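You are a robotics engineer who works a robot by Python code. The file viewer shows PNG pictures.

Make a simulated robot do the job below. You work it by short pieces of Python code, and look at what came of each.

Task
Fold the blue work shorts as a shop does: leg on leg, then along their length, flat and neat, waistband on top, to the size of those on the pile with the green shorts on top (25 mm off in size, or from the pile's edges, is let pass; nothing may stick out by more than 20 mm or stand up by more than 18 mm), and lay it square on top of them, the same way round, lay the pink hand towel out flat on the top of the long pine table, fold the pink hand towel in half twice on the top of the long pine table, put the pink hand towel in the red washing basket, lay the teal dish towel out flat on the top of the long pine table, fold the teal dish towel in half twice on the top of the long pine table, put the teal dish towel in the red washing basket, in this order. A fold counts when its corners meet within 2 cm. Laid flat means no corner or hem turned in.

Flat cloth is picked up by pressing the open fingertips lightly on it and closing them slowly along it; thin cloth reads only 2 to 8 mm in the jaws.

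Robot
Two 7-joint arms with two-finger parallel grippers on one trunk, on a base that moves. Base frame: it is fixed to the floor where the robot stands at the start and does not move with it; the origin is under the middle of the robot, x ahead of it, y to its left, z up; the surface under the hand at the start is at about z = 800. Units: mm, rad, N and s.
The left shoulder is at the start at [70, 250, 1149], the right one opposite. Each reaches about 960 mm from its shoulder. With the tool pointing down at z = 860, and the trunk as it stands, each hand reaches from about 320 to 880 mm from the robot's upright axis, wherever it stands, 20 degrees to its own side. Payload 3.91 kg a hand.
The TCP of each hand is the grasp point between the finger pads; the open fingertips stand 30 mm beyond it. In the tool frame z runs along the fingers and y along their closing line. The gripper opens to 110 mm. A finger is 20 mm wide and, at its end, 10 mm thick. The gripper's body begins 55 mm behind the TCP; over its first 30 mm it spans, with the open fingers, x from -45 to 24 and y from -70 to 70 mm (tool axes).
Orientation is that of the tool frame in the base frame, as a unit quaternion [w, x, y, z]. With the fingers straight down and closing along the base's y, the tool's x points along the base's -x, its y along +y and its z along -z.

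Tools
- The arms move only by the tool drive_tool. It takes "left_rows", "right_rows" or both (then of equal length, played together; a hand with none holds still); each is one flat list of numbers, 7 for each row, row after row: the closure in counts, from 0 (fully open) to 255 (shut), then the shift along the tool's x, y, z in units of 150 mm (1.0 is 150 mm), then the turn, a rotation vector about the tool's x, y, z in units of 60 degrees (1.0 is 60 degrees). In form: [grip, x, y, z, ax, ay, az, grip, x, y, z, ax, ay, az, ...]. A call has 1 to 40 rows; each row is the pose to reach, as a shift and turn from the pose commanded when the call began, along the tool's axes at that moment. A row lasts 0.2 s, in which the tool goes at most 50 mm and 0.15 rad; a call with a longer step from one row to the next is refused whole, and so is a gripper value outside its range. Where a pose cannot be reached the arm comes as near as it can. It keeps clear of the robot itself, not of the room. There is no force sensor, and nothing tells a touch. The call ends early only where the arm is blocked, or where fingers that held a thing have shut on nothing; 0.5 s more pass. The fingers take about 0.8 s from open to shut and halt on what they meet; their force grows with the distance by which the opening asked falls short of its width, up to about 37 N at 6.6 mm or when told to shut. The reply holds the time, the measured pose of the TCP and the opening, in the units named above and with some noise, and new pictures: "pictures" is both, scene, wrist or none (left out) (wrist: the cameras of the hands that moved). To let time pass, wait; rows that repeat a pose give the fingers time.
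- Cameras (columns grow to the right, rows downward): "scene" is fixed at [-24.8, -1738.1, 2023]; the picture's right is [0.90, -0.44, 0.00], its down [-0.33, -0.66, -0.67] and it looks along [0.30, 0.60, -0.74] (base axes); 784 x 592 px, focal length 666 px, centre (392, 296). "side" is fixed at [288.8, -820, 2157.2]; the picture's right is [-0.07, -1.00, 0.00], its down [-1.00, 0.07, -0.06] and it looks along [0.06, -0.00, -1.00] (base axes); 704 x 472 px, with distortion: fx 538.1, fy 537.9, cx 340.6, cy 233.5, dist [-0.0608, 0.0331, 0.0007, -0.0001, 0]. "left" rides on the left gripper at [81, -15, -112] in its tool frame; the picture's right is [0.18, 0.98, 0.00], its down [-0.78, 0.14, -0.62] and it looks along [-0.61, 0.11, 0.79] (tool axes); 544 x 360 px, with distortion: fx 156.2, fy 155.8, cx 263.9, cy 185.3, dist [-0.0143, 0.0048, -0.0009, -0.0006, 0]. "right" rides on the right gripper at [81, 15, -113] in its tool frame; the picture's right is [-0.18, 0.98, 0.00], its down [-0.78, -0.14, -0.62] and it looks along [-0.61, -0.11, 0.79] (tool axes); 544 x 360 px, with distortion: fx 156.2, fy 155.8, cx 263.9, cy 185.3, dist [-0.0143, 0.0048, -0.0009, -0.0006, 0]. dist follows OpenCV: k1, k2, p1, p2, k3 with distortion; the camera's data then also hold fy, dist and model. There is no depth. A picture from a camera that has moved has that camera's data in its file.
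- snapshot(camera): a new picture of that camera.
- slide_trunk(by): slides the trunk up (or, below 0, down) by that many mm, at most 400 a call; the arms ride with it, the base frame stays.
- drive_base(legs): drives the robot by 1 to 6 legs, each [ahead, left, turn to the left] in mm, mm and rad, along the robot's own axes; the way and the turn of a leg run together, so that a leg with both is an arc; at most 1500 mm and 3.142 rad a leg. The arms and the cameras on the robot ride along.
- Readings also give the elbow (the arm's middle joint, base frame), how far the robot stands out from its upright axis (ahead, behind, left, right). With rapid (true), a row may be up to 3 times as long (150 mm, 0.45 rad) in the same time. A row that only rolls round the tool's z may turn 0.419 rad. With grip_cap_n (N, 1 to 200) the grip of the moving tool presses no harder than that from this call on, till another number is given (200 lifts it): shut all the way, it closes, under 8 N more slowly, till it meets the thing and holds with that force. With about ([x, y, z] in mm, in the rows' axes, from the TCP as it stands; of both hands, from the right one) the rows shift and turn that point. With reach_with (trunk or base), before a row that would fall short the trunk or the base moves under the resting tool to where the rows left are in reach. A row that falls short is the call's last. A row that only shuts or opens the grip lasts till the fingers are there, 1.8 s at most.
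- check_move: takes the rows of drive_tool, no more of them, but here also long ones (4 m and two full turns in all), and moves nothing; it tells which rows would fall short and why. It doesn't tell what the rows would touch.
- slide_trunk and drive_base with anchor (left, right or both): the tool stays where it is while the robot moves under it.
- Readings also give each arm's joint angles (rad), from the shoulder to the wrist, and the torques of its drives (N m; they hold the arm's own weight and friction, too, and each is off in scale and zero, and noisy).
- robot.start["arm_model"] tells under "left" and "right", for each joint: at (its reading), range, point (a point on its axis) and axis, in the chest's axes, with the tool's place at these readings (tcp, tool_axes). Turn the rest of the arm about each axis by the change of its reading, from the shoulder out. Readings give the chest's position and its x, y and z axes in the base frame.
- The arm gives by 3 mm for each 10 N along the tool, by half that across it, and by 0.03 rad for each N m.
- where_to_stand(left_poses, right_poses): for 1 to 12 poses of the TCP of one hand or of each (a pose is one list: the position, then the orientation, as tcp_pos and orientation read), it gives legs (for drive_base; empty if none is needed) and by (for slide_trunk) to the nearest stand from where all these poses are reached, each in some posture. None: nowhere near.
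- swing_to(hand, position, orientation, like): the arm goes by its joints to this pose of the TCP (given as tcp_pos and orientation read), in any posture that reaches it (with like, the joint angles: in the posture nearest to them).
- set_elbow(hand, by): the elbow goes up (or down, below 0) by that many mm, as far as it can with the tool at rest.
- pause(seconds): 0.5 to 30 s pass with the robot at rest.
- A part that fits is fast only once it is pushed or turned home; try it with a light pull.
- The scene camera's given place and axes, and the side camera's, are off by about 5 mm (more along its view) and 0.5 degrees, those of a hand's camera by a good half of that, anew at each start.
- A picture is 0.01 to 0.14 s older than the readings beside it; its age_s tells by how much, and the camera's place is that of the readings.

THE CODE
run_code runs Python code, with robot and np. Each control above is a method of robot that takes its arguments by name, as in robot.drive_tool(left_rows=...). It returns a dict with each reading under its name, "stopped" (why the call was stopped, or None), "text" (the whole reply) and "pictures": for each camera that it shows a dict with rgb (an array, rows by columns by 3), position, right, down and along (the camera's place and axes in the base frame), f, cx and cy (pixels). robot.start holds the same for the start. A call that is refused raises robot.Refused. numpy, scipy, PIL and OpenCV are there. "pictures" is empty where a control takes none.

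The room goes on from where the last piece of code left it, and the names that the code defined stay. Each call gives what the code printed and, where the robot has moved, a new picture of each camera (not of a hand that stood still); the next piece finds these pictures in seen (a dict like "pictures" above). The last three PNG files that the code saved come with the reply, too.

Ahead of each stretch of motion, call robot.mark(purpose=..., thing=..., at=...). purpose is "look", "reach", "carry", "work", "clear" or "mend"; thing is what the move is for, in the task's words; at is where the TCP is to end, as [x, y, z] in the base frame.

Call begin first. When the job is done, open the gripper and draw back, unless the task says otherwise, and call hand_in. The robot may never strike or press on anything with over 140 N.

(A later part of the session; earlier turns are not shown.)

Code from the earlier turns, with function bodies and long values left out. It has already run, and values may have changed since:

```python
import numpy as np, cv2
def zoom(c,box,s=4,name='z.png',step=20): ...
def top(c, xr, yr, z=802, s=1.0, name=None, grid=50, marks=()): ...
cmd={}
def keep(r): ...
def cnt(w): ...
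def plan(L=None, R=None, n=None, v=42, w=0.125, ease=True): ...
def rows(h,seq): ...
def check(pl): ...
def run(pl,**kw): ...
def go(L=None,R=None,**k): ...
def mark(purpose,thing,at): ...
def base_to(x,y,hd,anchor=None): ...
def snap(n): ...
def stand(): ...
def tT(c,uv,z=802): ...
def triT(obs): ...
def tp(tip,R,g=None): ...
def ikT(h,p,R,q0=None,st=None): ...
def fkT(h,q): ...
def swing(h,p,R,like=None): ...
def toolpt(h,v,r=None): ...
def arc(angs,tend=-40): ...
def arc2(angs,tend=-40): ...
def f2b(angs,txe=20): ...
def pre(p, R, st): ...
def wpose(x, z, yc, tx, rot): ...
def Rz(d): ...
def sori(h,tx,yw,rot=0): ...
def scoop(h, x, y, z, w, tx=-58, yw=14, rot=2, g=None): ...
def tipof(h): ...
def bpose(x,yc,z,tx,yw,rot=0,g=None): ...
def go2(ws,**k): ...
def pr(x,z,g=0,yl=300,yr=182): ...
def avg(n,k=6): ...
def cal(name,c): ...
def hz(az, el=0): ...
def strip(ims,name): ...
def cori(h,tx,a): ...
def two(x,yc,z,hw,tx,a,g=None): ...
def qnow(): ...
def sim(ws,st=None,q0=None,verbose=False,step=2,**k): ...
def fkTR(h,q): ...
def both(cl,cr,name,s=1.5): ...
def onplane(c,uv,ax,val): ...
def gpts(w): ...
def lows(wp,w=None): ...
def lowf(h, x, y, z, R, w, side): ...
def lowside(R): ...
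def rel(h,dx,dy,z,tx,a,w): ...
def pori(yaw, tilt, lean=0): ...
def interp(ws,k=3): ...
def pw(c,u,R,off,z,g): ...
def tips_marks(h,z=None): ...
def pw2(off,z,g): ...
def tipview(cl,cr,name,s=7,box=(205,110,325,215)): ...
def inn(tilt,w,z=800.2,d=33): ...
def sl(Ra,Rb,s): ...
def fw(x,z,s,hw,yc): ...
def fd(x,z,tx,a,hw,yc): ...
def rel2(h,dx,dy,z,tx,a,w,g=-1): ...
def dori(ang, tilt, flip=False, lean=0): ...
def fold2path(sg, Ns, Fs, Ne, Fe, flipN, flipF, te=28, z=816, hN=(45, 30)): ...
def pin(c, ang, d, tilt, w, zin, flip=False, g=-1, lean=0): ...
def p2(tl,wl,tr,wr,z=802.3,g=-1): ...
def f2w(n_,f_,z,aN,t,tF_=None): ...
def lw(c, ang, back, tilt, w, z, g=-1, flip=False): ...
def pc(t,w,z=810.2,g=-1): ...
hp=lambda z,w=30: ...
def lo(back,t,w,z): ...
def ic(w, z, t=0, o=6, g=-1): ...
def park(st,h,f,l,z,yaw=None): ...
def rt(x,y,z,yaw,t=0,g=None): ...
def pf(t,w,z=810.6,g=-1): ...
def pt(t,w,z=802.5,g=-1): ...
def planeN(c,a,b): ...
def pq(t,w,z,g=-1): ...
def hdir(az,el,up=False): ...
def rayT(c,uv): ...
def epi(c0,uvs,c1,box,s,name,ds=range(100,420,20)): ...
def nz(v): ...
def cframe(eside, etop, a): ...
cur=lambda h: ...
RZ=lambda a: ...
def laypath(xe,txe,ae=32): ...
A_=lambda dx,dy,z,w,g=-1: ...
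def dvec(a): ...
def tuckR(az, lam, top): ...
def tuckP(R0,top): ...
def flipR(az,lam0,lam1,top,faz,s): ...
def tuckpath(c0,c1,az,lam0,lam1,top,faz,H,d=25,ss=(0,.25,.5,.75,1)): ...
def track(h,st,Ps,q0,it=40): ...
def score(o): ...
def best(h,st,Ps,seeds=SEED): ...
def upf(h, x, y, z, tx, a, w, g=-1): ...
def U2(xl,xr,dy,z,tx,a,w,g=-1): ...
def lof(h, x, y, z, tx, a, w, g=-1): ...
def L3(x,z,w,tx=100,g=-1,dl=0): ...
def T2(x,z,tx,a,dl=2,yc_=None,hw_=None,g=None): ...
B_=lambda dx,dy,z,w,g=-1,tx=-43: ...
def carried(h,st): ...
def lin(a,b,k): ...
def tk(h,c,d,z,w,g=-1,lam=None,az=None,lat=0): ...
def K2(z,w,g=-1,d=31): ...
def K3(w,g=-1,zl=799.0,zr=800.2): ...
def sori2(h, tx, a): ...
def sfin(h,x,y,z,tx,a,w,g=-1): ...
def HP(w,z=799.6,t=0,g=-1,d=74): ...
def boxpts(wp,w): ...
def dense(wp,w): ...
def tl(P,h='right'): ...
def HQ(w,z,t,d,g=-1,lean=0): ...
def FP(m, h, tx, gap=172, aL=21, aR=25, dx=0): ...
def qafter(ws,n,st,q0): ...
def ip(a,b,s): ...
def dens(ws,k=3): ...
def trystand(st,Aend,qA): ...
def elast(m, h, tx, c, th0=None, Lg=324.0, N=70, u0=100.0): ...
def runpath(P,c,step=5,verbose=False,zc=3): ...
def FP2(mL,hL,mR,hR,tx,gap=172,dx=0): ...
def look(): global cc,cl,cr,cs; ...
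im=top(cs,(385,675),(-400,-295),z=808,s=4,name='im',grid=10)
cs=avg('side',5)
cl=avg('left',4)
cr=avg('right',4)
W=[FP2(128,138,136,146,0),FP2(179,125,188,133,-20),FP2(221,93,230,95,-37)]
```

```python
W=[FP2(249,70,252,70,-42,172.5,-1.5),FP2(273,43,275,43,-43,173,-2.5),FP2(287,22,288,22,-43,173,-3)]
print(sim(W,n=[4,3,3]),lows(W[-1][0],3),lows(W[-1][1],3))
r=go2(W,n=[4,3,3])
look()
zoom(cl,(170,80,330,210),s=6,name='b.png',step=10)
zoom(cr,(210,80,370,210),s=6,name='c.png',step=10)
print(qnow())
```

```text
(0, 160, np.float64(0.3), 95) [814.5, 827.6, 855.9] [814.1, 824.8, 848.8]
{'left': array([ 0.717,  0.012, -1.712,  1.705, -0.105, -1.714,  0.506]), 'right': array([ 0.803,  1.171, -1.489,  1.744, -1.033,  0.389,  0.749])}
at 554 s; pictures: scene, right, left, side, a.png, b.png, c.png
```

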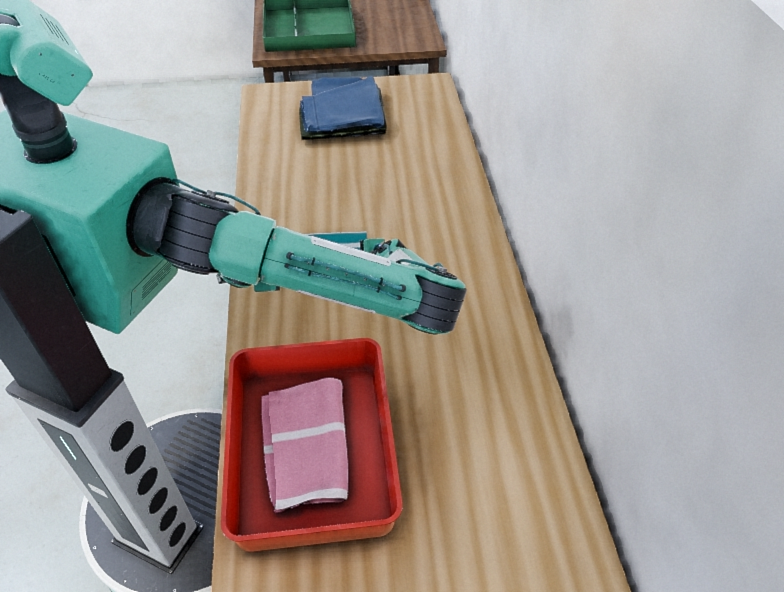

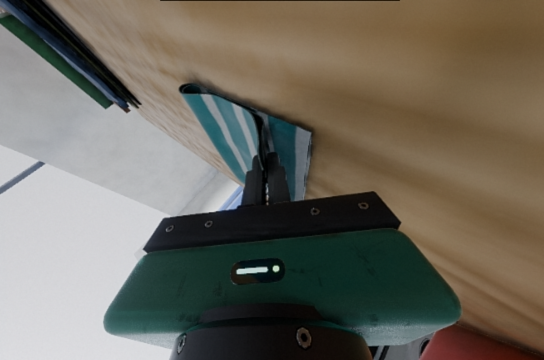

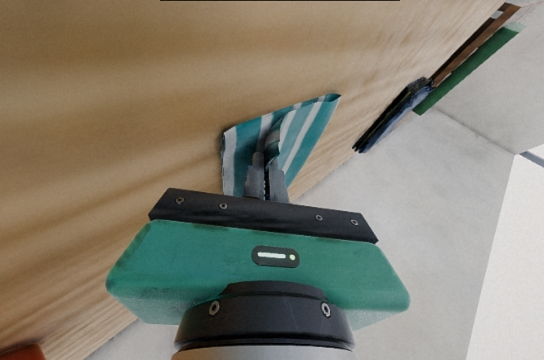

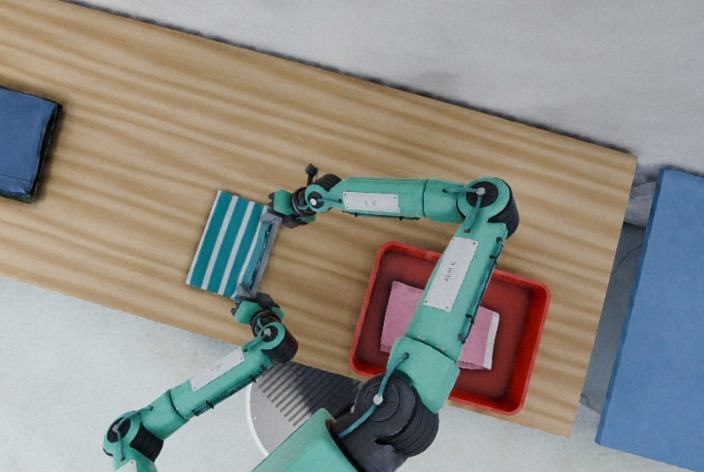

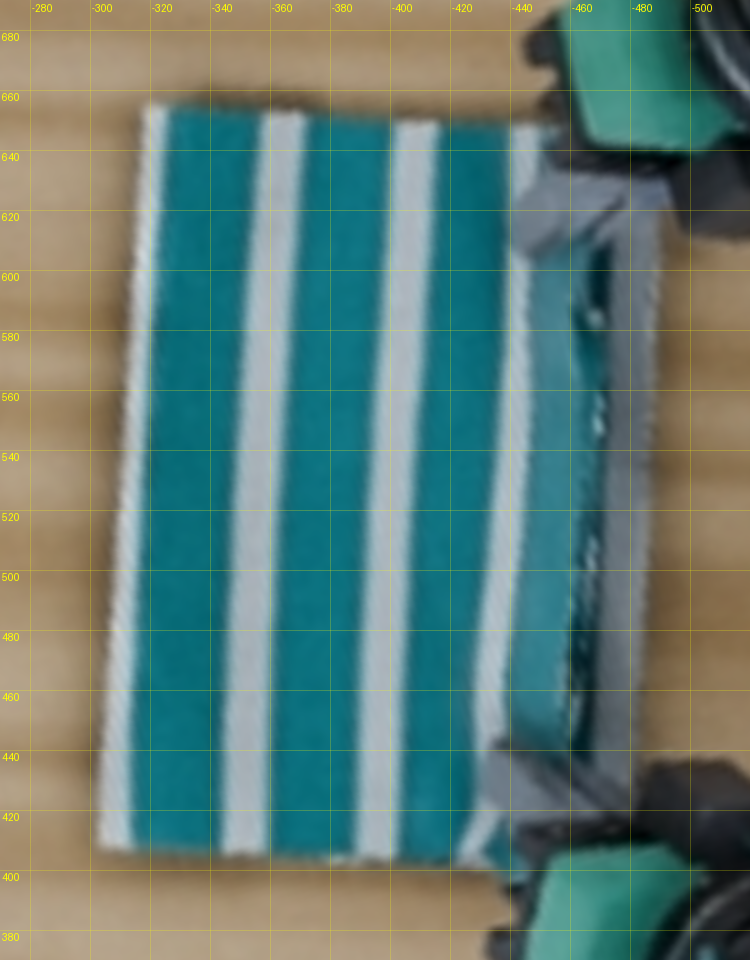

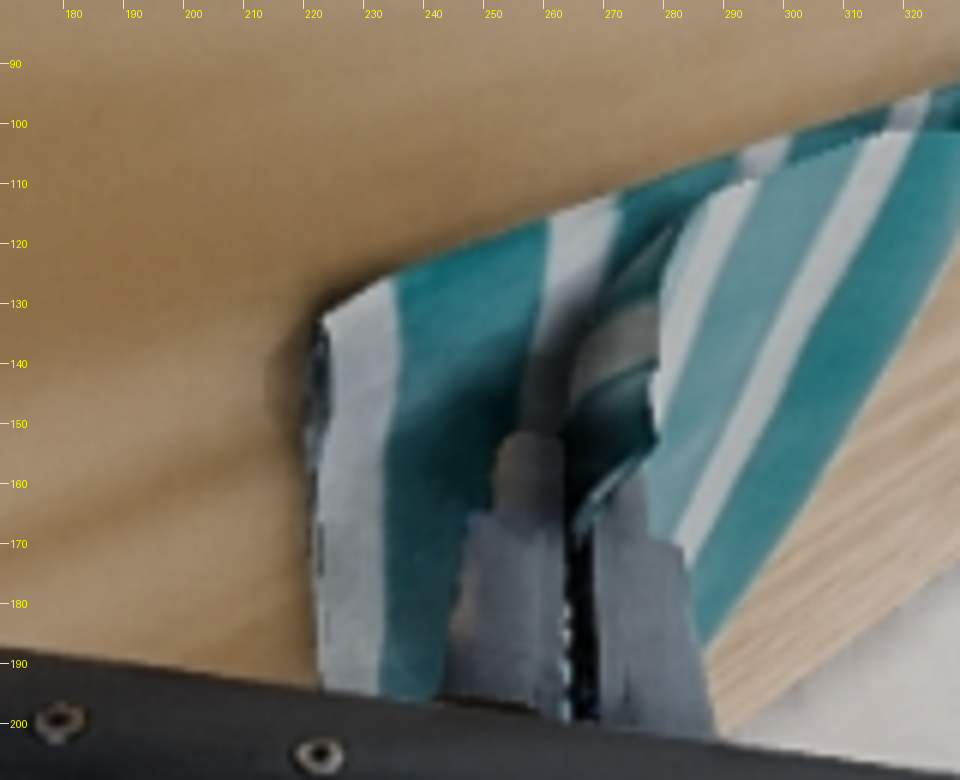

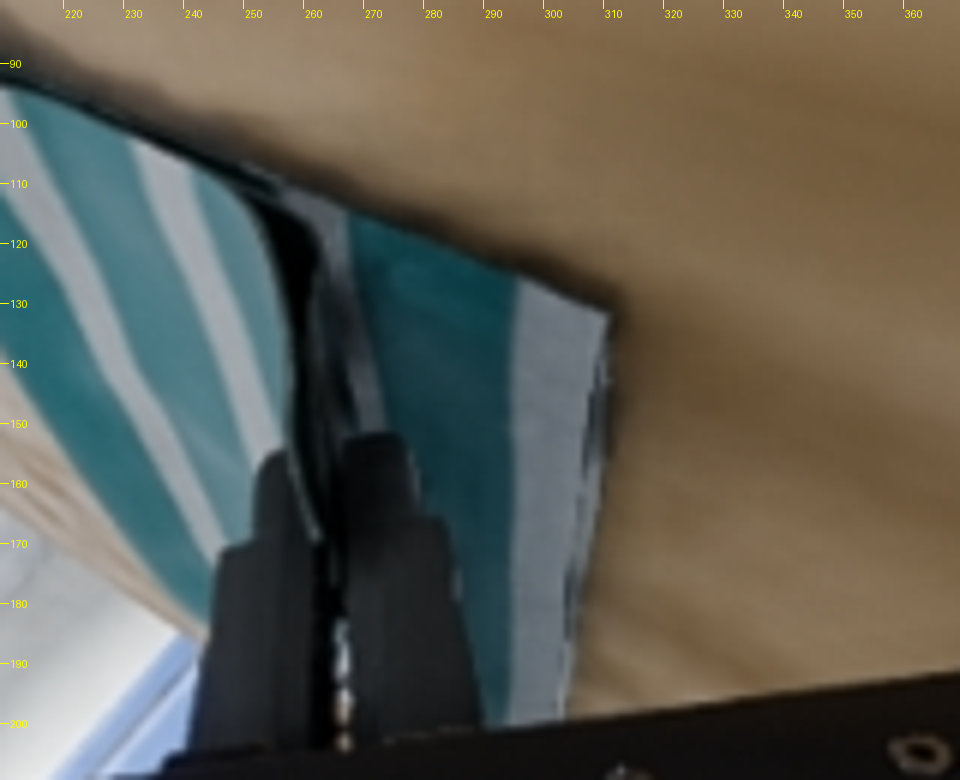

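```python
def SF(h,x,y,z,tx,a,w,g=-1):
    R=RZ(-1.8)@sori2(h,tx,a); p,R,_=lowf(h,x,y,z,R,w,lowside(R)); return (p,R,w if g==-1 else g)
E=FP2(289.5,14,294,14,-43,173,-3)
tl_=E[0][0]+30*E[0][1][:,2];tr_=E[1][0]+30*E[1][1][:,2]
print(tl_,tr_,lows(E[0],3),lows(E[1],3))
xl,yl=tl_[0],tl_[1]-1.1; xr,yr=tr_[0],tr_[1]-1.1
W=[(SF('left',xl,yl,807,-43,21,3,None),SF('right',xr,yr,806.5,-43,25,3,None)),
   (SF('left',xl,yl,807,-43,21,13),SF('right',xr,yr,806.5,-43,25,13)),
   (SF('left',xl-1,yl-2,807,-45,21,22),SF('right',xr+1,yr-2,806.5,-45,25,22)),
   (SF('left',xl-14,yl-30,807,-45,21,24),SF('right',xr+15,yr-30,806.5,-45,25,24)),
   (SF('left',xl-22,yl-48,835,-42,21,26),SF('right',xr+24,yr-48,835,-42,25,26))]
for w in W: print(lows(w[0],w[0][2] or 3),lows(w[1],w[1][2] or 3))
print(sim(W,n=[3,3,2,5,3]))
pl=plan([w[0] for w in W],[w[1] for w in W],n=[3,3,2,5,3])
print(robot.check_move(**{h+'_rows':rows(h,s) for h,s in pl.items()})['text'])
```

```text
[ 436.78025402 -445.23341613  817.        ] [ 609.54774598 -455.26658387  817.        ] [806.5, 819.6, 847.9] [806.1, 816.8, 840.8]
[807.0, 820.1, 848.4] [806.5, 817.3, 841.2]
[807.0, 823.5, 851.8] [806.5, 820.7, 844.6]
[807.0, 823.5, 852.6] [806.5, 820.7, 845.6]
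[807.0, 824.2, 853.3] [806.5, 821.4, 846.3]
[835.0, 857.5, 885.3] [835.0, 855.1, 878.5]
(0, 161, np.float64(0.29), 60)
every row is in reach
at 554 s; pictures: scene, side
```

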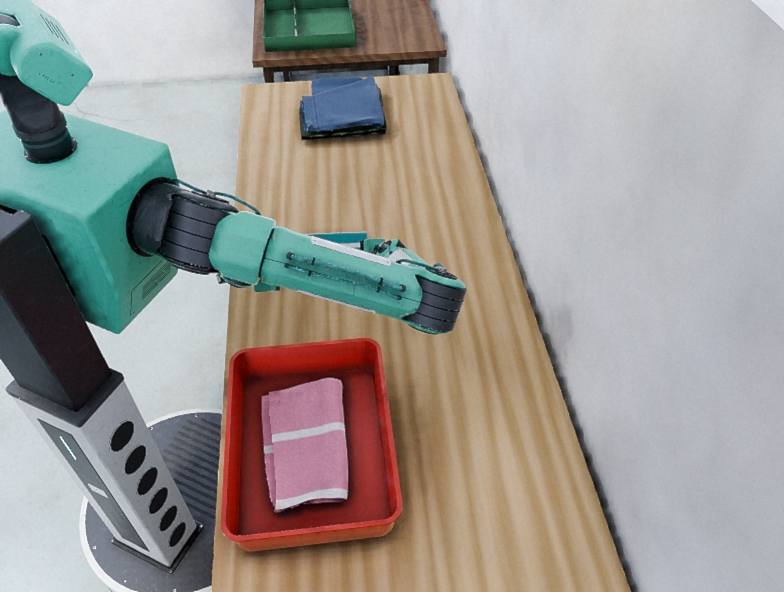

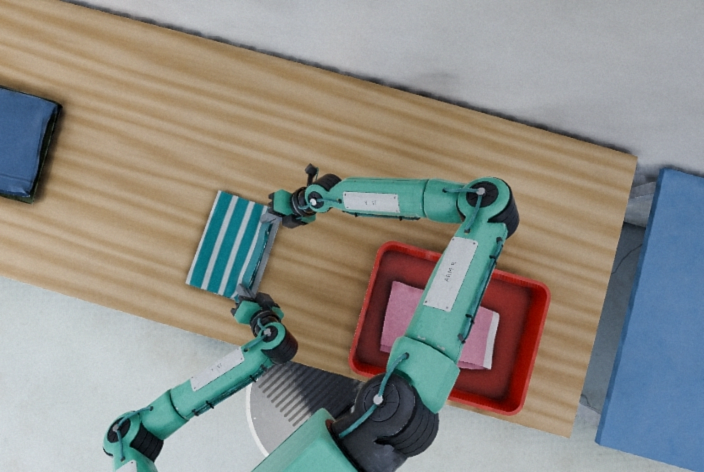

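```python
r=go2(W[:1],n=[3])
mark('clear','teal dish towel',(520,-520,865))
r=go2(W[1:],n=[3,2,5,3])
look()
top(cs,(370,690),(-540,-270),z=806,s=3,name='a.png',grid=20)
zoom(cl,(200,60,380,210),s=6,name='b.png',step=10)
zoom(cr,(160,60,340,210),s=6,name='c.png',step=10)
print(qnow())
```

```text
{'left': array([ 0.689, -0.012, -1.724,  1.819, -0.12 , -1.848,  0.503]), 'right': array([ 0.75 ,  1.304, -1.414,  1.808, -0.953,  0.452,  0.668])}
at 558 s; pictures: scene, right, left, side, a.png, b.png, c.png
```

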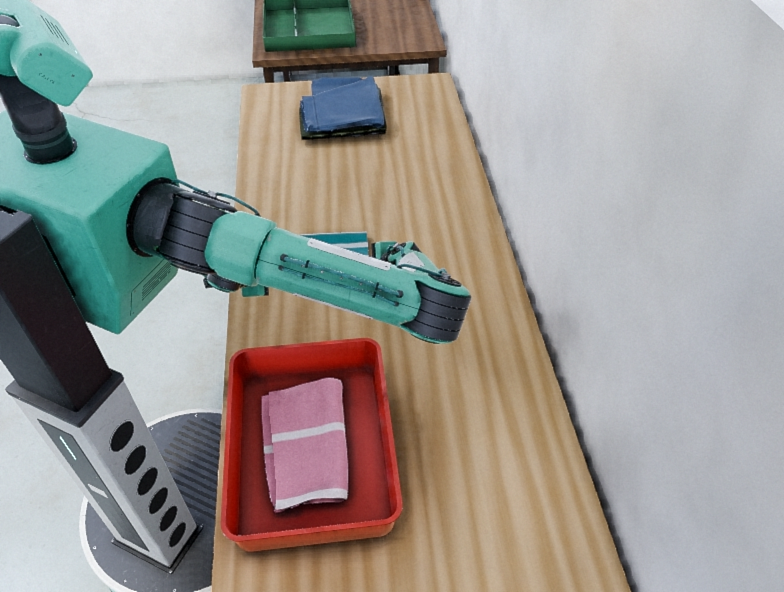

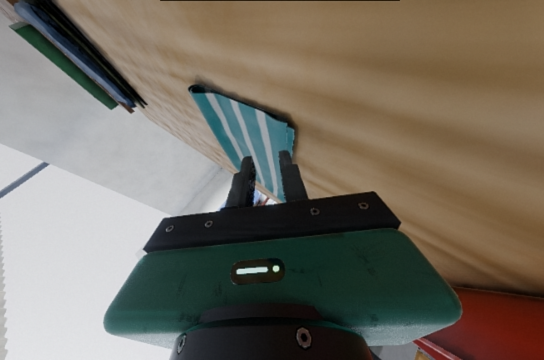

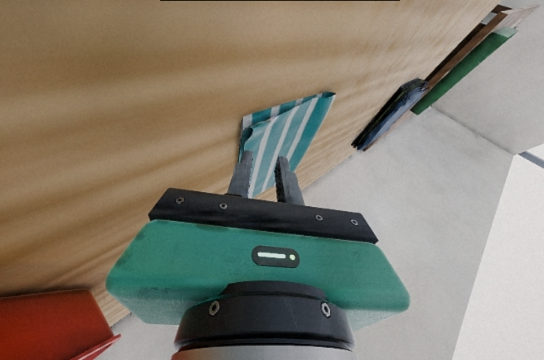

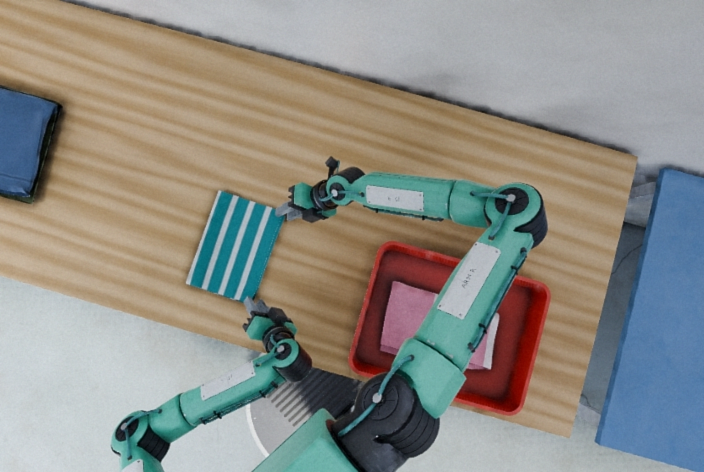

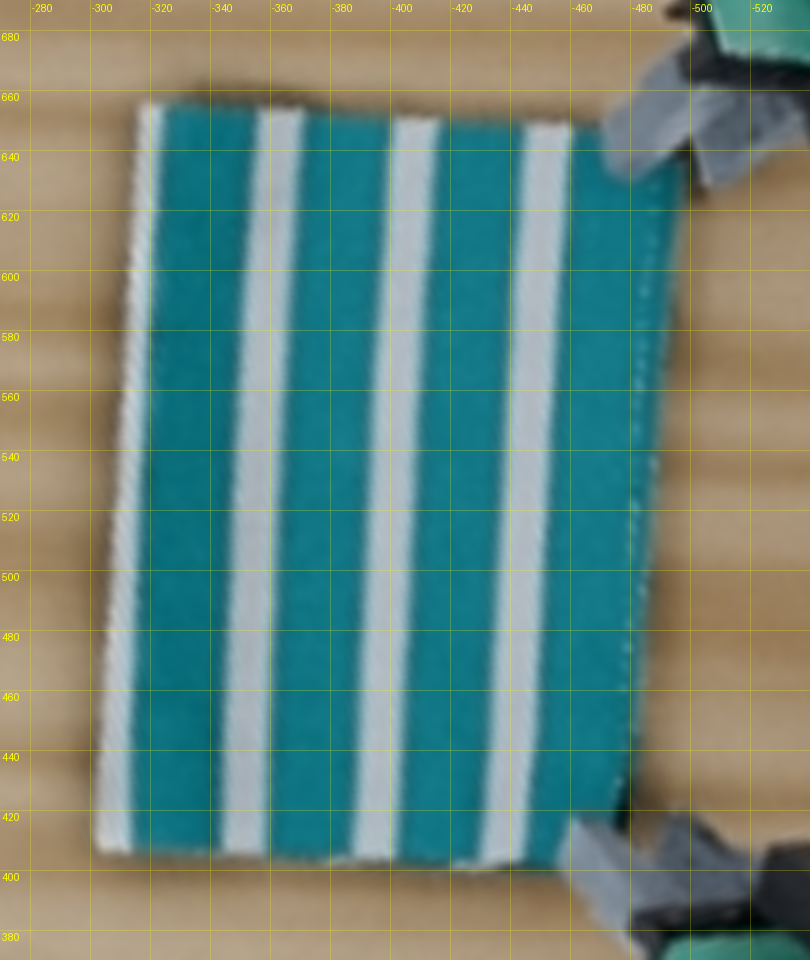

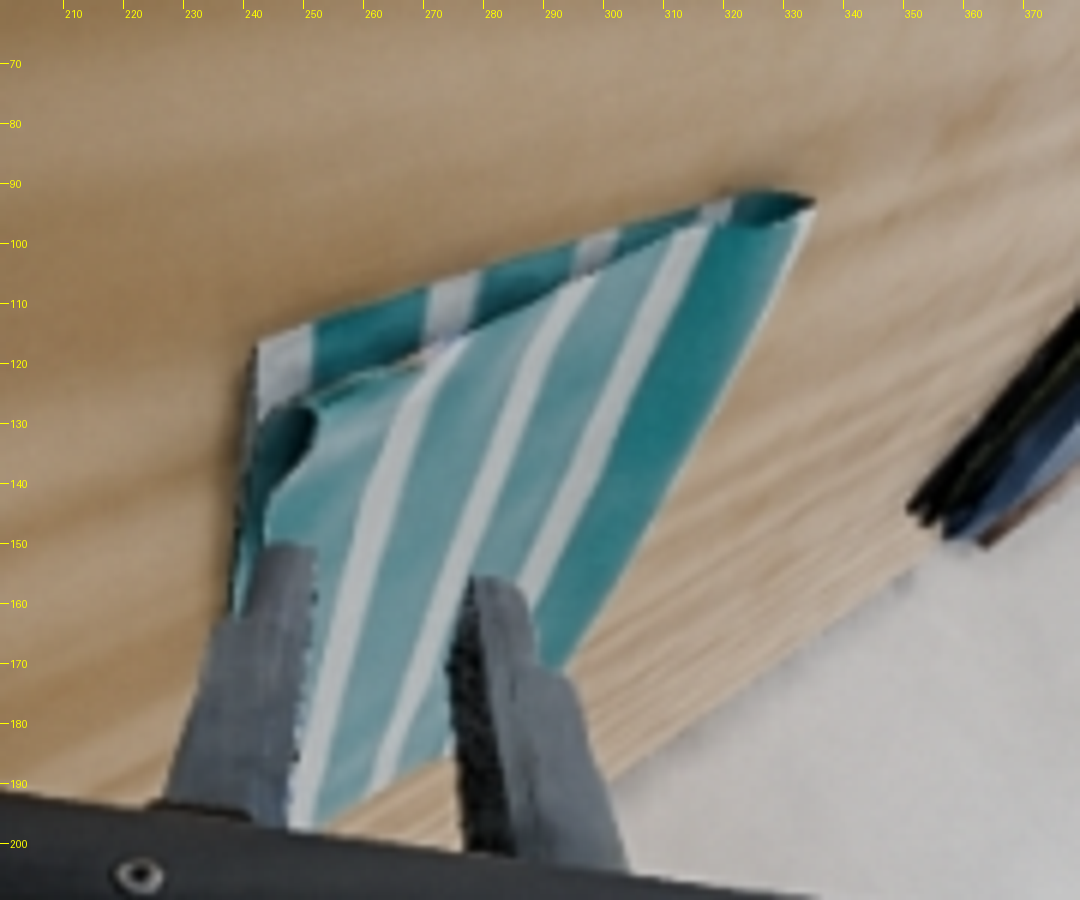

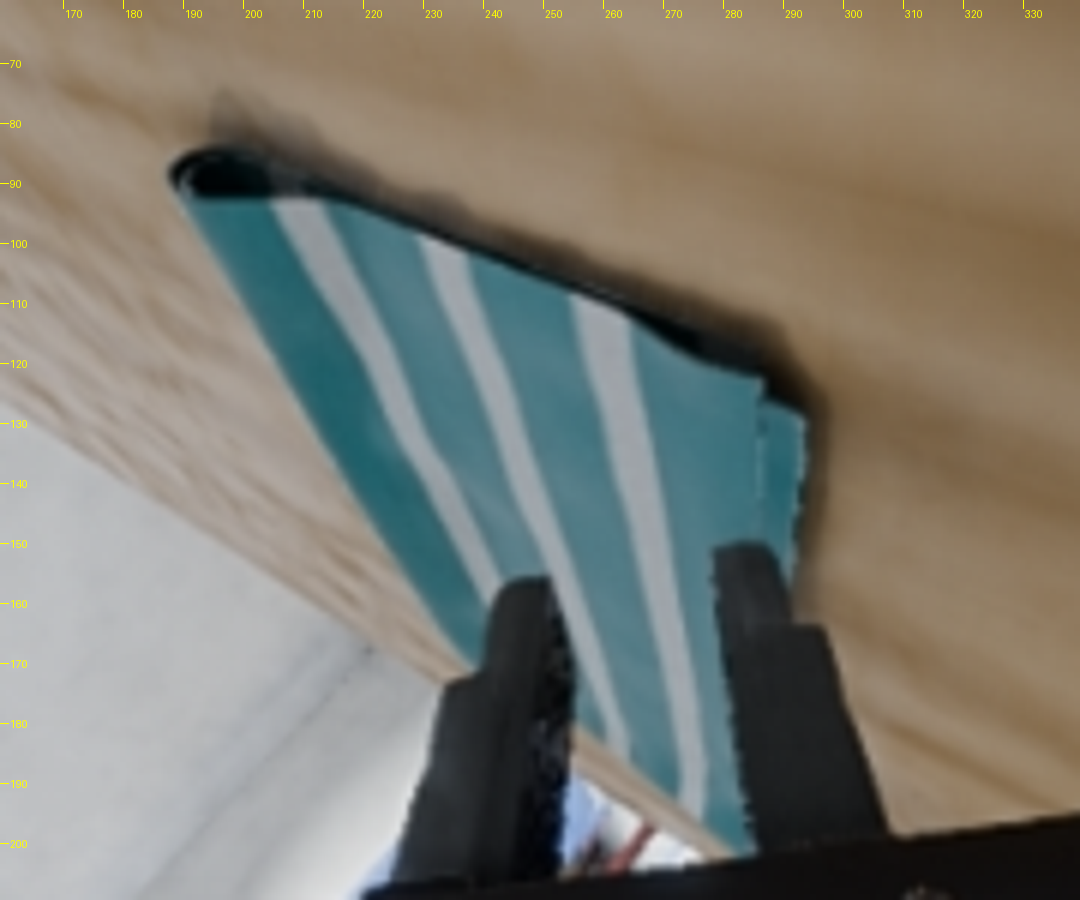

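```python
cl=avg('left',10);cr=avg('right',10);cs=avg('side',12)
zoom(cl,(228,105,288,160),s=16,name='b.png',step=5)
zoom(cr,(255,100,305,150),s=16,name='c.png',step=5)
for uv in [(286.8,122.5),(293.7,128.5)]: print('far',uv,[tT(cr,uv,z).round(0) for z in (802,806,810,814)])
for uv in [(242.5,116.5),(244,129.5),(251,127.5),(244,142)]: print('near',uv,[tT(cl,uv,z).round(0) for z in (803,808,814,820)])
im=top(cs,(380,680),(-530,-430),z=806,s=4.5,name='im',grid=10); im.rotate(90,expand=True).save('a.png')
```

```text
far (286.8, 122.5) [array([ 643., -487.,  802.]), array([ 647., -490.,  806.]), array([ 651., -493.,  810.]), array([ 656., -496.,  814.])]
far (293.7, 128.5) [array([ 638., -496.,  802.]), array([ 642., -498.,  806.]), array([ 647., -501.,  810.]), array([ 651., -504.,  814.])]
near (242.5, 116.5) [array([ 396., -476.,  803.]), array([ 391., -480.,  808.]), array([ 385., -484.,  814.]), array([ 380., -488.,  820.])]
near (244, 129.5) [array([ 414., -474.,  803.]), array([ 408., -477.,  808.]), array([ 402., -482.,  814.]), array([ 395., -486.,  820.])]
near (251, 127.5) [array([ 415., -464.,  803.]), array([ 410., -468.,  808.]), array([ 403., -473.,  814.]), array([ 397., -478.,  820.])]
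near (244, 142) [array([ 434., -473.,  803.]), array([ 428., -477.,  808.]), array([ 420., -481.,  814.]), array([ 413., -486.,  820.])]
at 558 s; pictures: b.png, c.png, a.png
```

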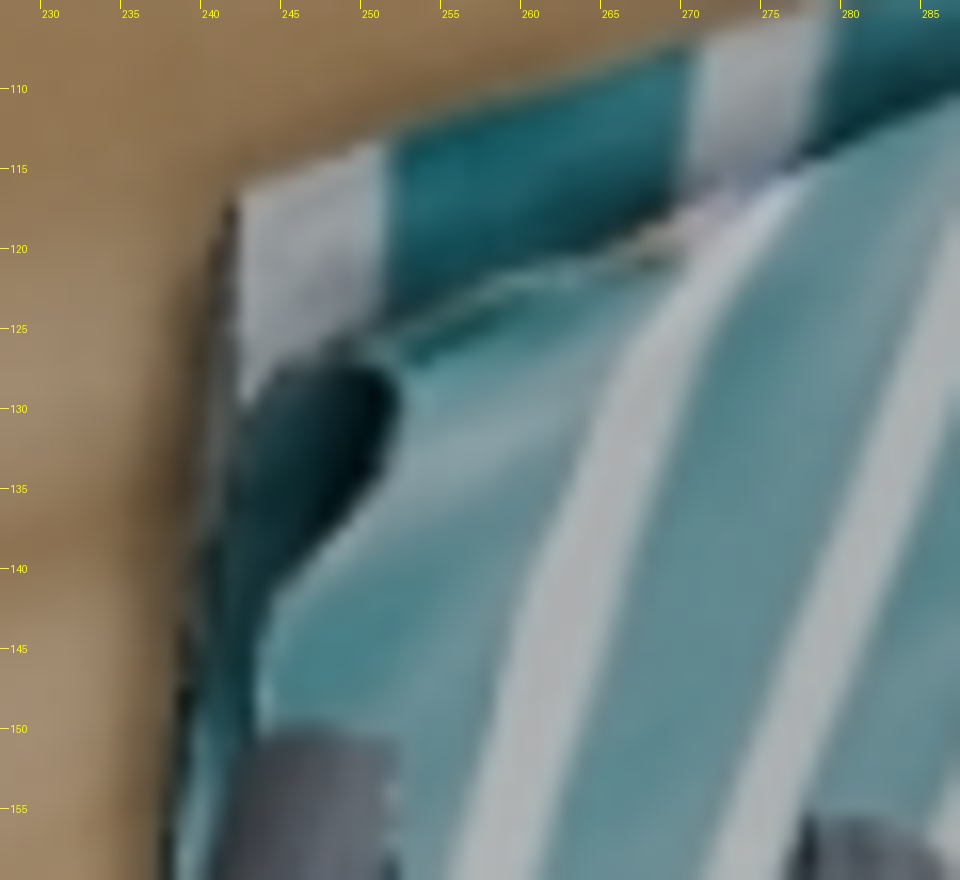

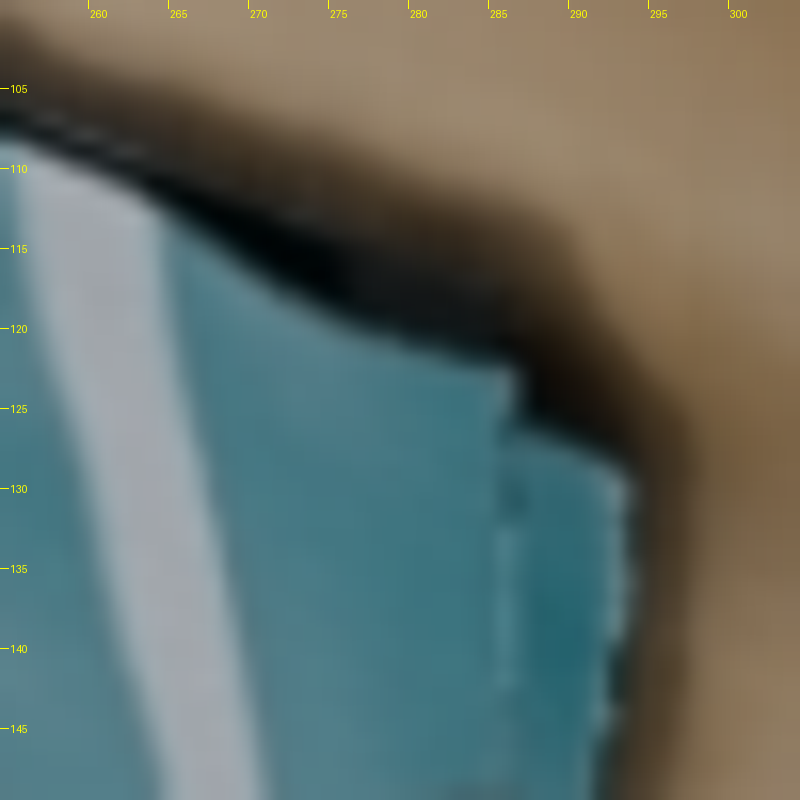

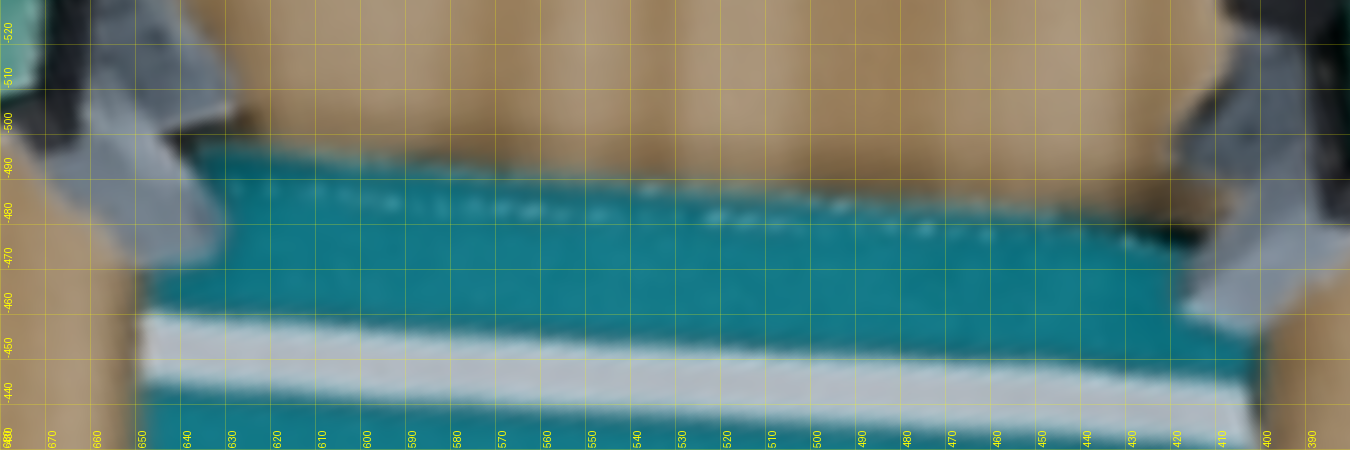

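```python
cc=avg('scene',12)
zoom(cc,(240,365,370,525),s=6,name='b.png',step=10)
top(cc,(320,640),(-1150,-740),z=822,s=2.5,name='a.png',grid=20)
top(cs,(320,640),(-1150,-740),z=822,s=2.5,name='c.png',grid=20)
```

```text
at 558 s; pictures: b.png, a.png, c.png
```

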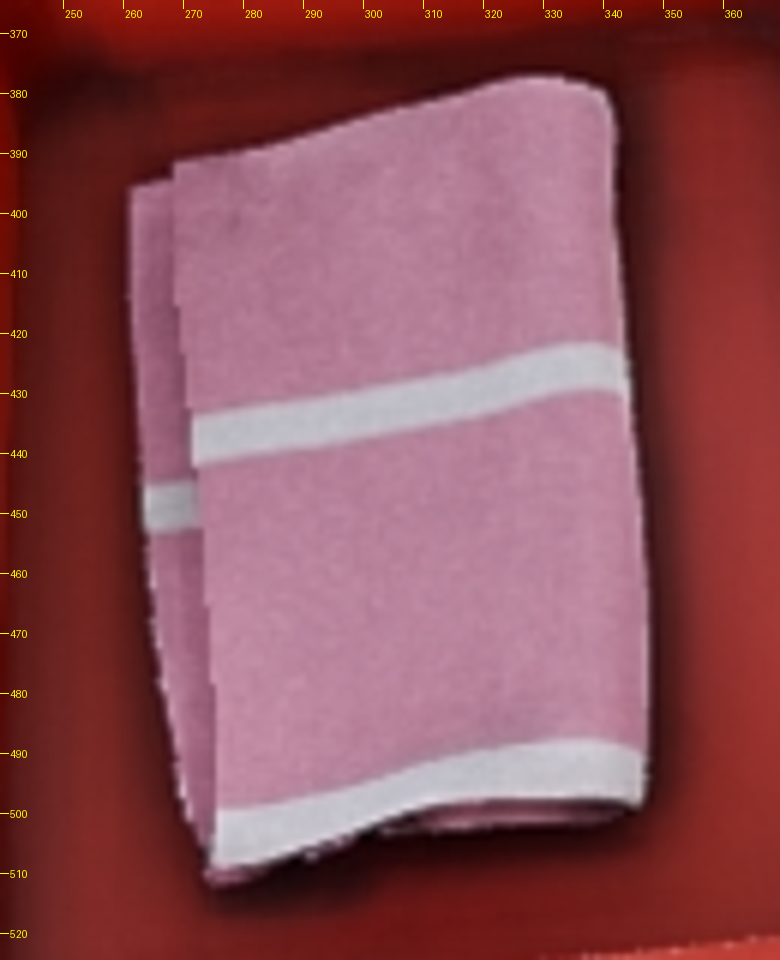

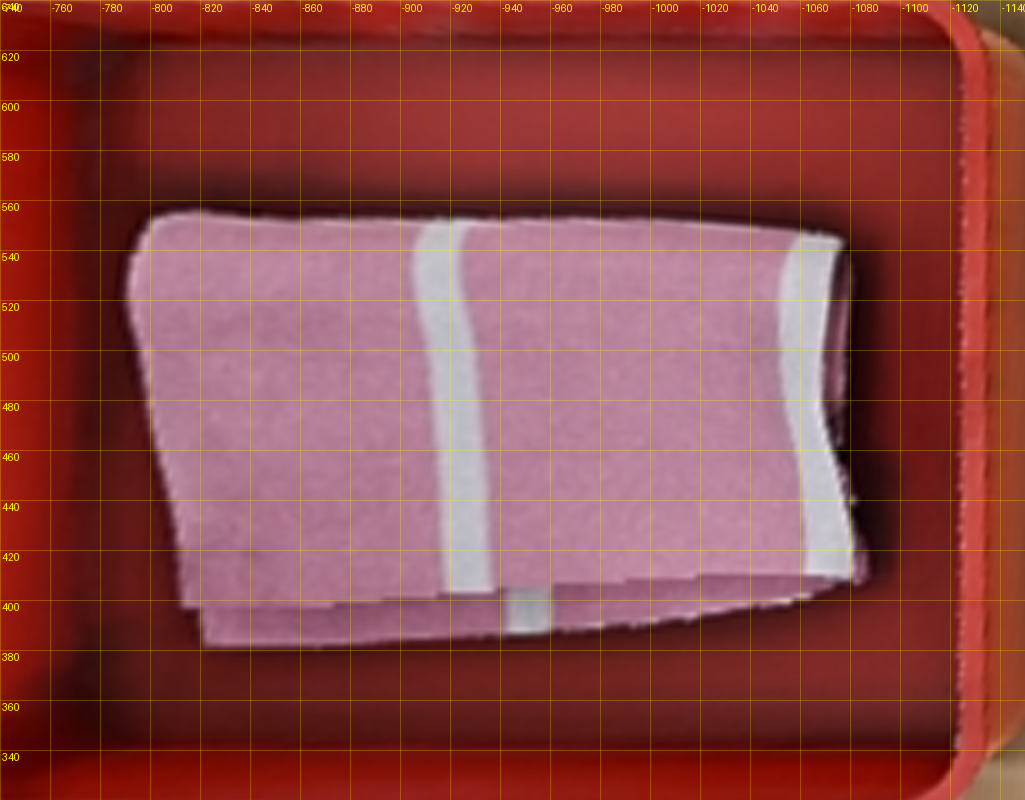

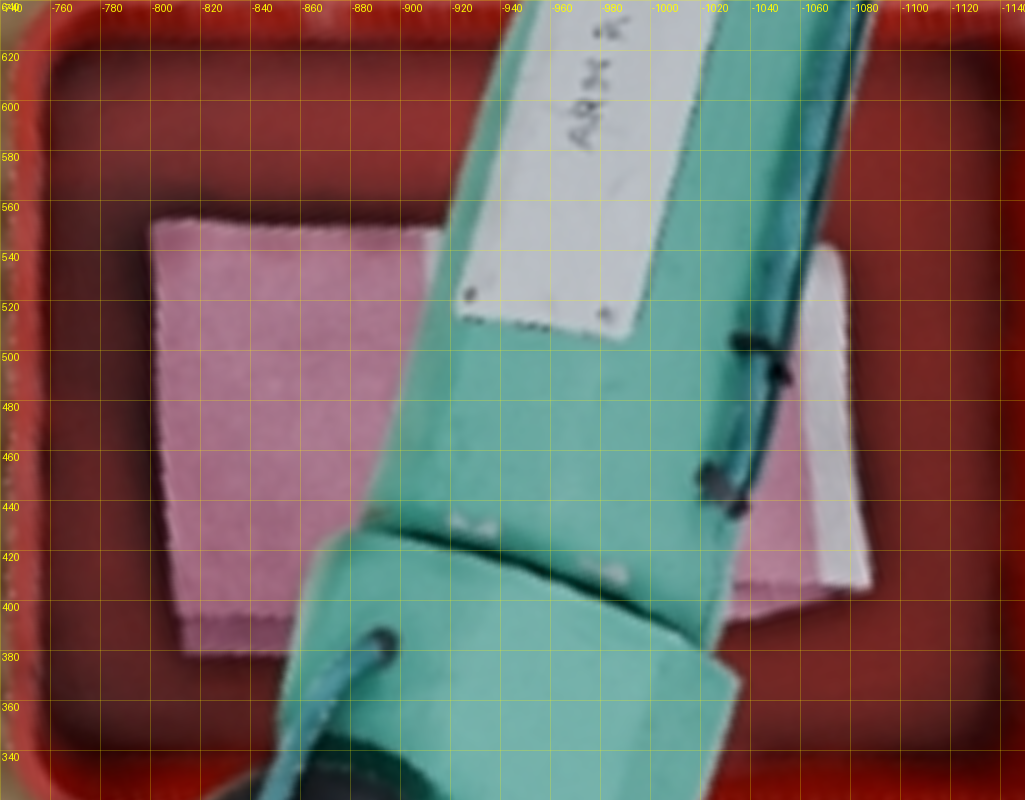

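```python
NE=np.array([402.,-395.])
def TP(w,z=801.8,t=0,d=60,g=-1,flip=False,lean=0): return pin(NE,178,d,t,w,z,flip,g,lean)
s0=stand();print(s0)
for flip in (False,True):
    pre=TP(68,845,0,60,flip=flip)
    path=[cur('left'),pre,TP(68,802,-2,60,flip=flip),TP(4,802,-5,60,flip=flip)]
    R=dori(178,0,flip)
    path+=[tp((520,-397,900),R),tp((600,-400,1000),R),tp((560,-400,1140),R)]
    D=[ip(a,b,i/4) for a,b in zip(path[:-1],path[1:]) for i in range(1,5)]
    o=track('left',s0,D,qnow()['left'])
    print(flip,score(o))
    for k in range(3,len(o),4): print('  ',o[k][0].round(2),round(o[k][1]),round(o[k][2],2),round(o[k][3]),o[k][4].round(),o[k][5].round())
```

```text
(np.float64(97.00102336846646), np.float64(-745.401973075917), np.float64(58.13194695084365), 1293.6)
False 0.04665234742910484
   [ 0.88  0.07 -1.36  1.54  0.88 -1.67  1.88] 0 0.34 278 [  75. -286. 1043.] [ 428. -396. 1065.]
   [ 0.98  0.1  -1.58  1.49  0.98 -1.43  1.95] 0 0.5 297 [  78. -264. 1072.] [ 420. -396. 1021.]
   [ 0.97  0.05 -1.55  1.42  0.95 -1.39  1.92] 0 0.45 291 [  94. -275. 1068.] [ 441. -396. 1021.]
   [ 1.22 -0.12 -1.59  1.26  1.23 -1.49  1.92] 0 0.28 314 [ 171. -277. 1157.] [ 520. -397. 1120.]
   [ 1.42 -0.33 -1.58  0.95  1.43 -1.53  1.8 ] 0 0.07 309 [ 238. -322. 1240.] [ 600. -400. 1220.]
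   [ 1.73 -0.21 -1.61  1.17  1.75 -1.57  1.9 ] 0 0.19 323 [ 207. -286. 1357.] [ 560. -400. 1360.]
True 0.06810682133870133
   [ 1.13  0.09 -1.66  1.54  1.13 -1.44 -1.12] 0 0.49 317 [  96. -241. 1121.] [ 428. -396. 1065.]
   [ 1.06  0.09 -1.68  1.49  1.05 -1.36 -1.15] 0 0.49 307 [  87. -251. 1096.] [ 420. -396. 1021.]
   [ 1.04  0.05 -1.64  1.42  1.02 -1.33 -1.18] 0 0.45 303 [ 102. -264. 1090.] [ 441. -396. 1021.]
   [ 1.24 -0.12 -1.62  1.26  1.26 -1.46 -1.22] 0 0.28 316 [ 173. -275. 1165.] [ 520. -397. 1120.]
   [ 1.43 -0.33 -1.58  0.95  1.44 -1.52 -1.34] 0 0.07 310 [ 238. -322. 1241.] [ 600. -400. 1220.]
   [ 1.73 -0.21 -1.6   1.17  1.74 -1.58 -1.24] 0 0.19 323 [ 207. -286. 1355.] [ 560. -400. 1360.]
at 558 s; pictures: none, as the robot has not moved
```

```python
flip=True
pre=TP(68,845,0,60,flip=True)
Rp=park(s0,'right',330,-440,1090)
print(Rp[0])
Lmid=tp((418,-470,880),sl(cmd['left'][1],pre[1],0.35),45)
Rmid=tp((650,-560,930),sl(cmd['right'][1],Rp[1],0.35))
W=[(Lmid,Rmid),(pre,Rp)]
print(sim(W,n=[5,9],verbose=True))
q1=qafter(W,[5,9],s0,qnow())
Rv=dori(178,0,True)
up=[pre,TP(4,802,-5,60,flip=True),tp((510,-397,900),Rv),tp((575,-400,985),Rv),tp((585,-402,1040),Rv),tp((470,-400,1150),Rv)]
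D=[ip(a,b,i/4) for a,b in zip(up[:-1],up[1:]) for i in range(1,5)]
o=track('left',s0,D,q1['left']);print(score(o),o[-1][0].round(2))
for hd in (-20,-27,-32):
    st=(s0[0],s0[1],hd,s0[3]); dR=RZ(hd-s0[2]);c=np.array([s0[0],s0[1],0])
    p0=(c+dR@(up[-1][0]-c),dR@up[-1][1],None); Rb=dori(90,0,True)
    path=[p0,tp((468,-1060,1030),Rb),tp((468,-975,975),Rb),tp((468,-930,920),Rb),tp((468,-872,838),Rb),tp((468,-850,1000),Rb)]
    D=[ip(a,b,i/4) for a,b in zip(path[:-1],path[1:]) for i in range(1,5)]
    o2=track('left',st,D,o[-1][0]);print(hd,p0[0].round(),score(o2),(c+dR@(Rp[0]-c)).round())
    for k in range(3,len(o2),4): print('  ',o2[k][0].round(2),round(o2[k][1]),round(o2[k][2],2),round(o2[k][3]),o2[k][4].round(),o2[k][5].round())
```

```text
[ 644.90656378 -697.44867511 1120.        ]
 l e0 [ 0.41  0.01 -1.4   1.88 -0.28 -1.74 -0.06] el[  17. -425.  928.] r e0 [ 0.69  1.39 -1.29  1.92 -1.3   0.47  1.21] el[ 707. -973. 1229.] 210
 l e0 [ 0.33 -0.   -1.24  1.92 -0.21 -1.72 -0.41] el[   8. -450.  918.] r e0 [ 0.64  1.49 -1.19  2.05 -1.58  0.55  1.69] el[ 699. -998. 1258.] 215
 l e0 [ 0.56  0.06 -1.33  1.92  0.14 -1.73 -0.42] el[  27. -369.  957.] r e0 [ 0.67  1.57 -1.15  2.16 -1.72  0.68  2.06] el[  691. -1017.  1287.] 216
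 l e0 [ 0.98  0.12 -1.63  1.88  0.61 -1.54 -0.28] el[  70. -261. 1070.] r e0 [ 0.71  1.65 -1.1   2.25 -1.74  0.85  2.33] el[  681. -1033.  1311.] 225
 l e0 [ 1.07  0.13 -1.66  1.8   0.83 -1.45 -0.51] el[  78. -242. 1103.] r e0 [ 0.75  1.71 -1.04  2.32 -1.69  1.04  2.55] el[  671. -1046.  1330.] 246
 l e0 [ 1.13  0.12 -1.67  1.69  1.01 -1.41 -0.8 ] el[  86. -236. 1121.] r e0 [ 0.67  1.77 -0.85  2.36 -1.59  1.21  2.73] el[  662. -1054.  1355.] 265
 l e0 [ 1.16  0.08 -1.69  1.54  1.16 -1.41 -1.11] el[  99. -238. 1131.] r e0 [ 0.17  2.12 -0.45  2.37 -1.32  1.02  2.83] el[  626. -1016.  1498.] 297
(0, 210, np.float64(0.14), 79)
0.11765257819363134 [ 1.79  0.01 -1.62  1.55  1.79 -1.53 -1.09]
-20 [  512. -1039.  1180.] 0.3144391709935165 [  257. -1272.  1120.]
   [ 1.59 -0.09 -1.71  1.56  1.6  -1.43 -1.15] 0 0.32 332 [ 600. -718. 1301.] [  468. -1060.  1250.]
   [ 1.5   0.1  -1.77  1.81  1.46 -1.39 -1.06] 0 0.5 302 [ 628. -648. 1264.] [ 468. -975. 1195.]
   [ 1.37  0.21 -1.8   1.9   1.3  -1.39 -1.05] 0 0.61 287 [ 631. -605. 1212.] [ 468. -930. 1140.]
   [ 1.13  0.35 -1.78  1.94  1.06 -1.4  -1.12] 0 0.58 267 [ 611. -538. 1129.] [ 468. -872. 1058.]
   [ 1.52  0.4  -1.75  2.17  1.42 -1.44 -1.01] 0 0.34 259 [ 646. -529. 1272.] [ 468. -850. 1220.]
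-27 [  473. -1088.  1180.] 0.25281803925608776 [  191. -1287.  1120.]
   [ 1.61  0.05 -1.73  1.67  1.6  -1.42 -1.06] 0 0.46 344 [ 628. -731. 1306.] [  468. -1060.  1250.]
   [ 1.51  0.24 -1.78  1.91  1.44 -1.39 -0.98] 0 0.6 310 [ 654. -663. 1266.] [ 468. -975. 1195.]
   [ 1.37  0.34 -1.79  1.99  1.27 -1.39 -0.97] 0 0.53 289 [ 657. -619. 1212.] [ 468. -930. 1140.]
   [ 1.11  0.48 -1.76  2.02  1.02 -1.41 -1.05] 0 0.49 263 [ 635. -549. 1128.] [ 468. -872. 1058.]
   [ 1.5   0.54 -1.74  2.26  1.4  -1.45 -0.94] 0 0.25 253 [ 670. -543. 1267.] [ 468. -850. 1220.]
-32 [  442. -1119.  1180.] 0.18877570521331533 [  144. -1293.  1120.]
   [ 1.61  0.16 -1.74  1.74  1.59 -1.41 -1.  ] 0 0.56 346 [ 647. -741. 1309.] [  468. -1060.  1250.]
   [ 1.51  0.34 -1.78  1.98  1.42 -1.39 -0.92] 0 0.54 311 [ 672. -674. 1266.] [ 468. -975. 1195.]
   [ 1.35  0.44 -1.79  2.05  1.25 -1.4  -0.92] 0 0.46 287 [ 673. -630. 1210.] [ 468. -930. 1140.]
   [ 1.07  0.58 -1.74  2.08  0.99 -1.41 -1.  ] 0 0.44 257 [ 651. -557. 1126.] [ 468. -872. 1058.]
   [ 1.48  0.64 -1.73  2.32  1.38 -1.47 -0.88] 0 0.19 245 [ 686. -553. 1262.] [ 468. -850. 1220.]
at 558 s; pictures: none, as the robot has not moved
```

```python
cl0=cl
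Rp=tp((660,-660,1060),RZ(-25)@sori2('right',-15,10))
Rmid=tp((655,-555,925),sl(cmd['right'][1],Rp[1],0.35))
W=[(Lmid,Rmid),(pre,Rp)]
print(sim(W,n=[5,9],verbose=True))
pl=plan([w[0] for w in W],[w[1] for w in W],n=[5,9])
print([lows(x,60)[0] for x in pl['left']])
print(robot.check_move(**{h+'_rows':rows(h,s) for h,s in pl.items()})['text'])
```

```text
l e0 [ 0.41  0.01 -1.4   1.88 -0.28 -1.74 -0.06] el[  17. -425.  928.] r e0 [ 0.66  1.38 -1.26  1.88 -1.16  0.51  0.95] el[ 706. -972. 1224.] 217
 l e0 [ 0.33 -0.   -1.24  1.92 -0.21 -1.72 -0.41] el[   8. -450.  918.] r e0 [ 0.63  1.47 -1.19  1.97 -1.3   0.55  1.18] el[ 700. -995. 1253.] 227
 l e0 [ 0.56  0.06 -1.33  1.92  0.14 -1.73 -0.42] el[  27. -369.  957.] r e0 [ 0.65  1.56 -1.17  2.07 -1.41  0.59  1.39] el[  692. -1015.  1283.] 228
 l e0 [ 0.98  0.12 -1.63  1.88  0.61 -1.54 -0.28] el[  70. -261. 1070.] r e0 [ 0.67  1.65 -1.14  2.15 -1.48  0.66  1.57] el[  681. -1033.  1311.] 233
 l e0 [ 1.07  0.13 -1.66  1.8   0.83 -1.45 -0.51] el[  78. -242. 1103.] r e0 [ 0.69  1.73 -1.1   2.23 -1.51  0.75  1.71] el[  668. -1050.  1338.] 249
 l e0 [ 1.13  0.12 -1.67  1.69  1.01 -1.41 -0.8 ] el[  86. -236. 1121.] r e0 [ 0.72  1.81 -1.04  2.28 -1.5   0.85  1.82] el[  652. -1065.  1361.] 272
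 l e0 [ 1.16  0.08 -1.69  1.54  1.16 -1.41 -1.11] el[  99. -238. 1131.] r e0 [ 0.74  1.88 -0.98  2.33 -1.47  0.95  1.91] el[  636. -1078.  1382.] 294
(0, 217, np.float64(0.19), 79)
[833.4, 842.5, 850.2, 855.8, 858.7, 859.9, 861.0, 861.4, 861.3, 860.4, 858.6, 855.6, 851.1, 845.0]
every row is in reach
at 558 s; pictures: scene, side
```

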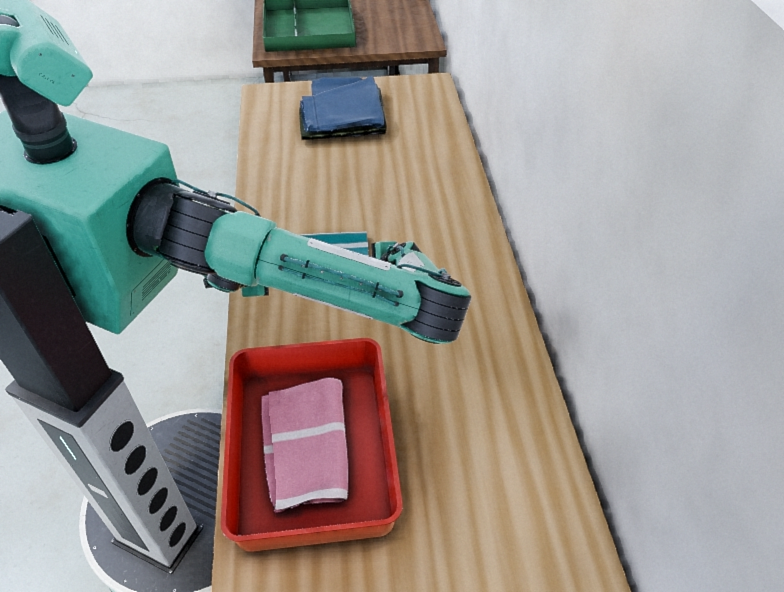

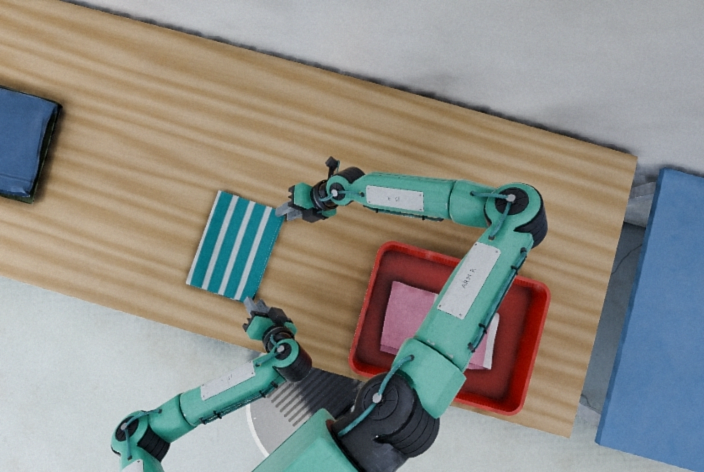

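```python
cr0=cr
mark('reach','teal dish towel',(428,-396,832))
r=go2(W,n=[5,9])
cs=avg('side',12);cc=avg('scene',12);cl=avg('left',5)
top(cs,(370,690),(-540,-270),z=806,s=3,name='a.png',grid=20)
zoom(cc,(255,220,385,300),s=9,name='b.png',step=10)
zoom(cl,(120,40,420,230),s=4,name='c.png',step=20)
print(qnow())
```

```text
{'left': array([ 1.089,  0.094, -1.616,  1.552,  1.091, -1.482, -1.129]), 'right': array([ 1.086,  1.861, -1.257,  2.354, -1.517,  1.056,  1.922])}
at 561 s; pictures: scene, right, left, side, a.png, b.png, c.png
```

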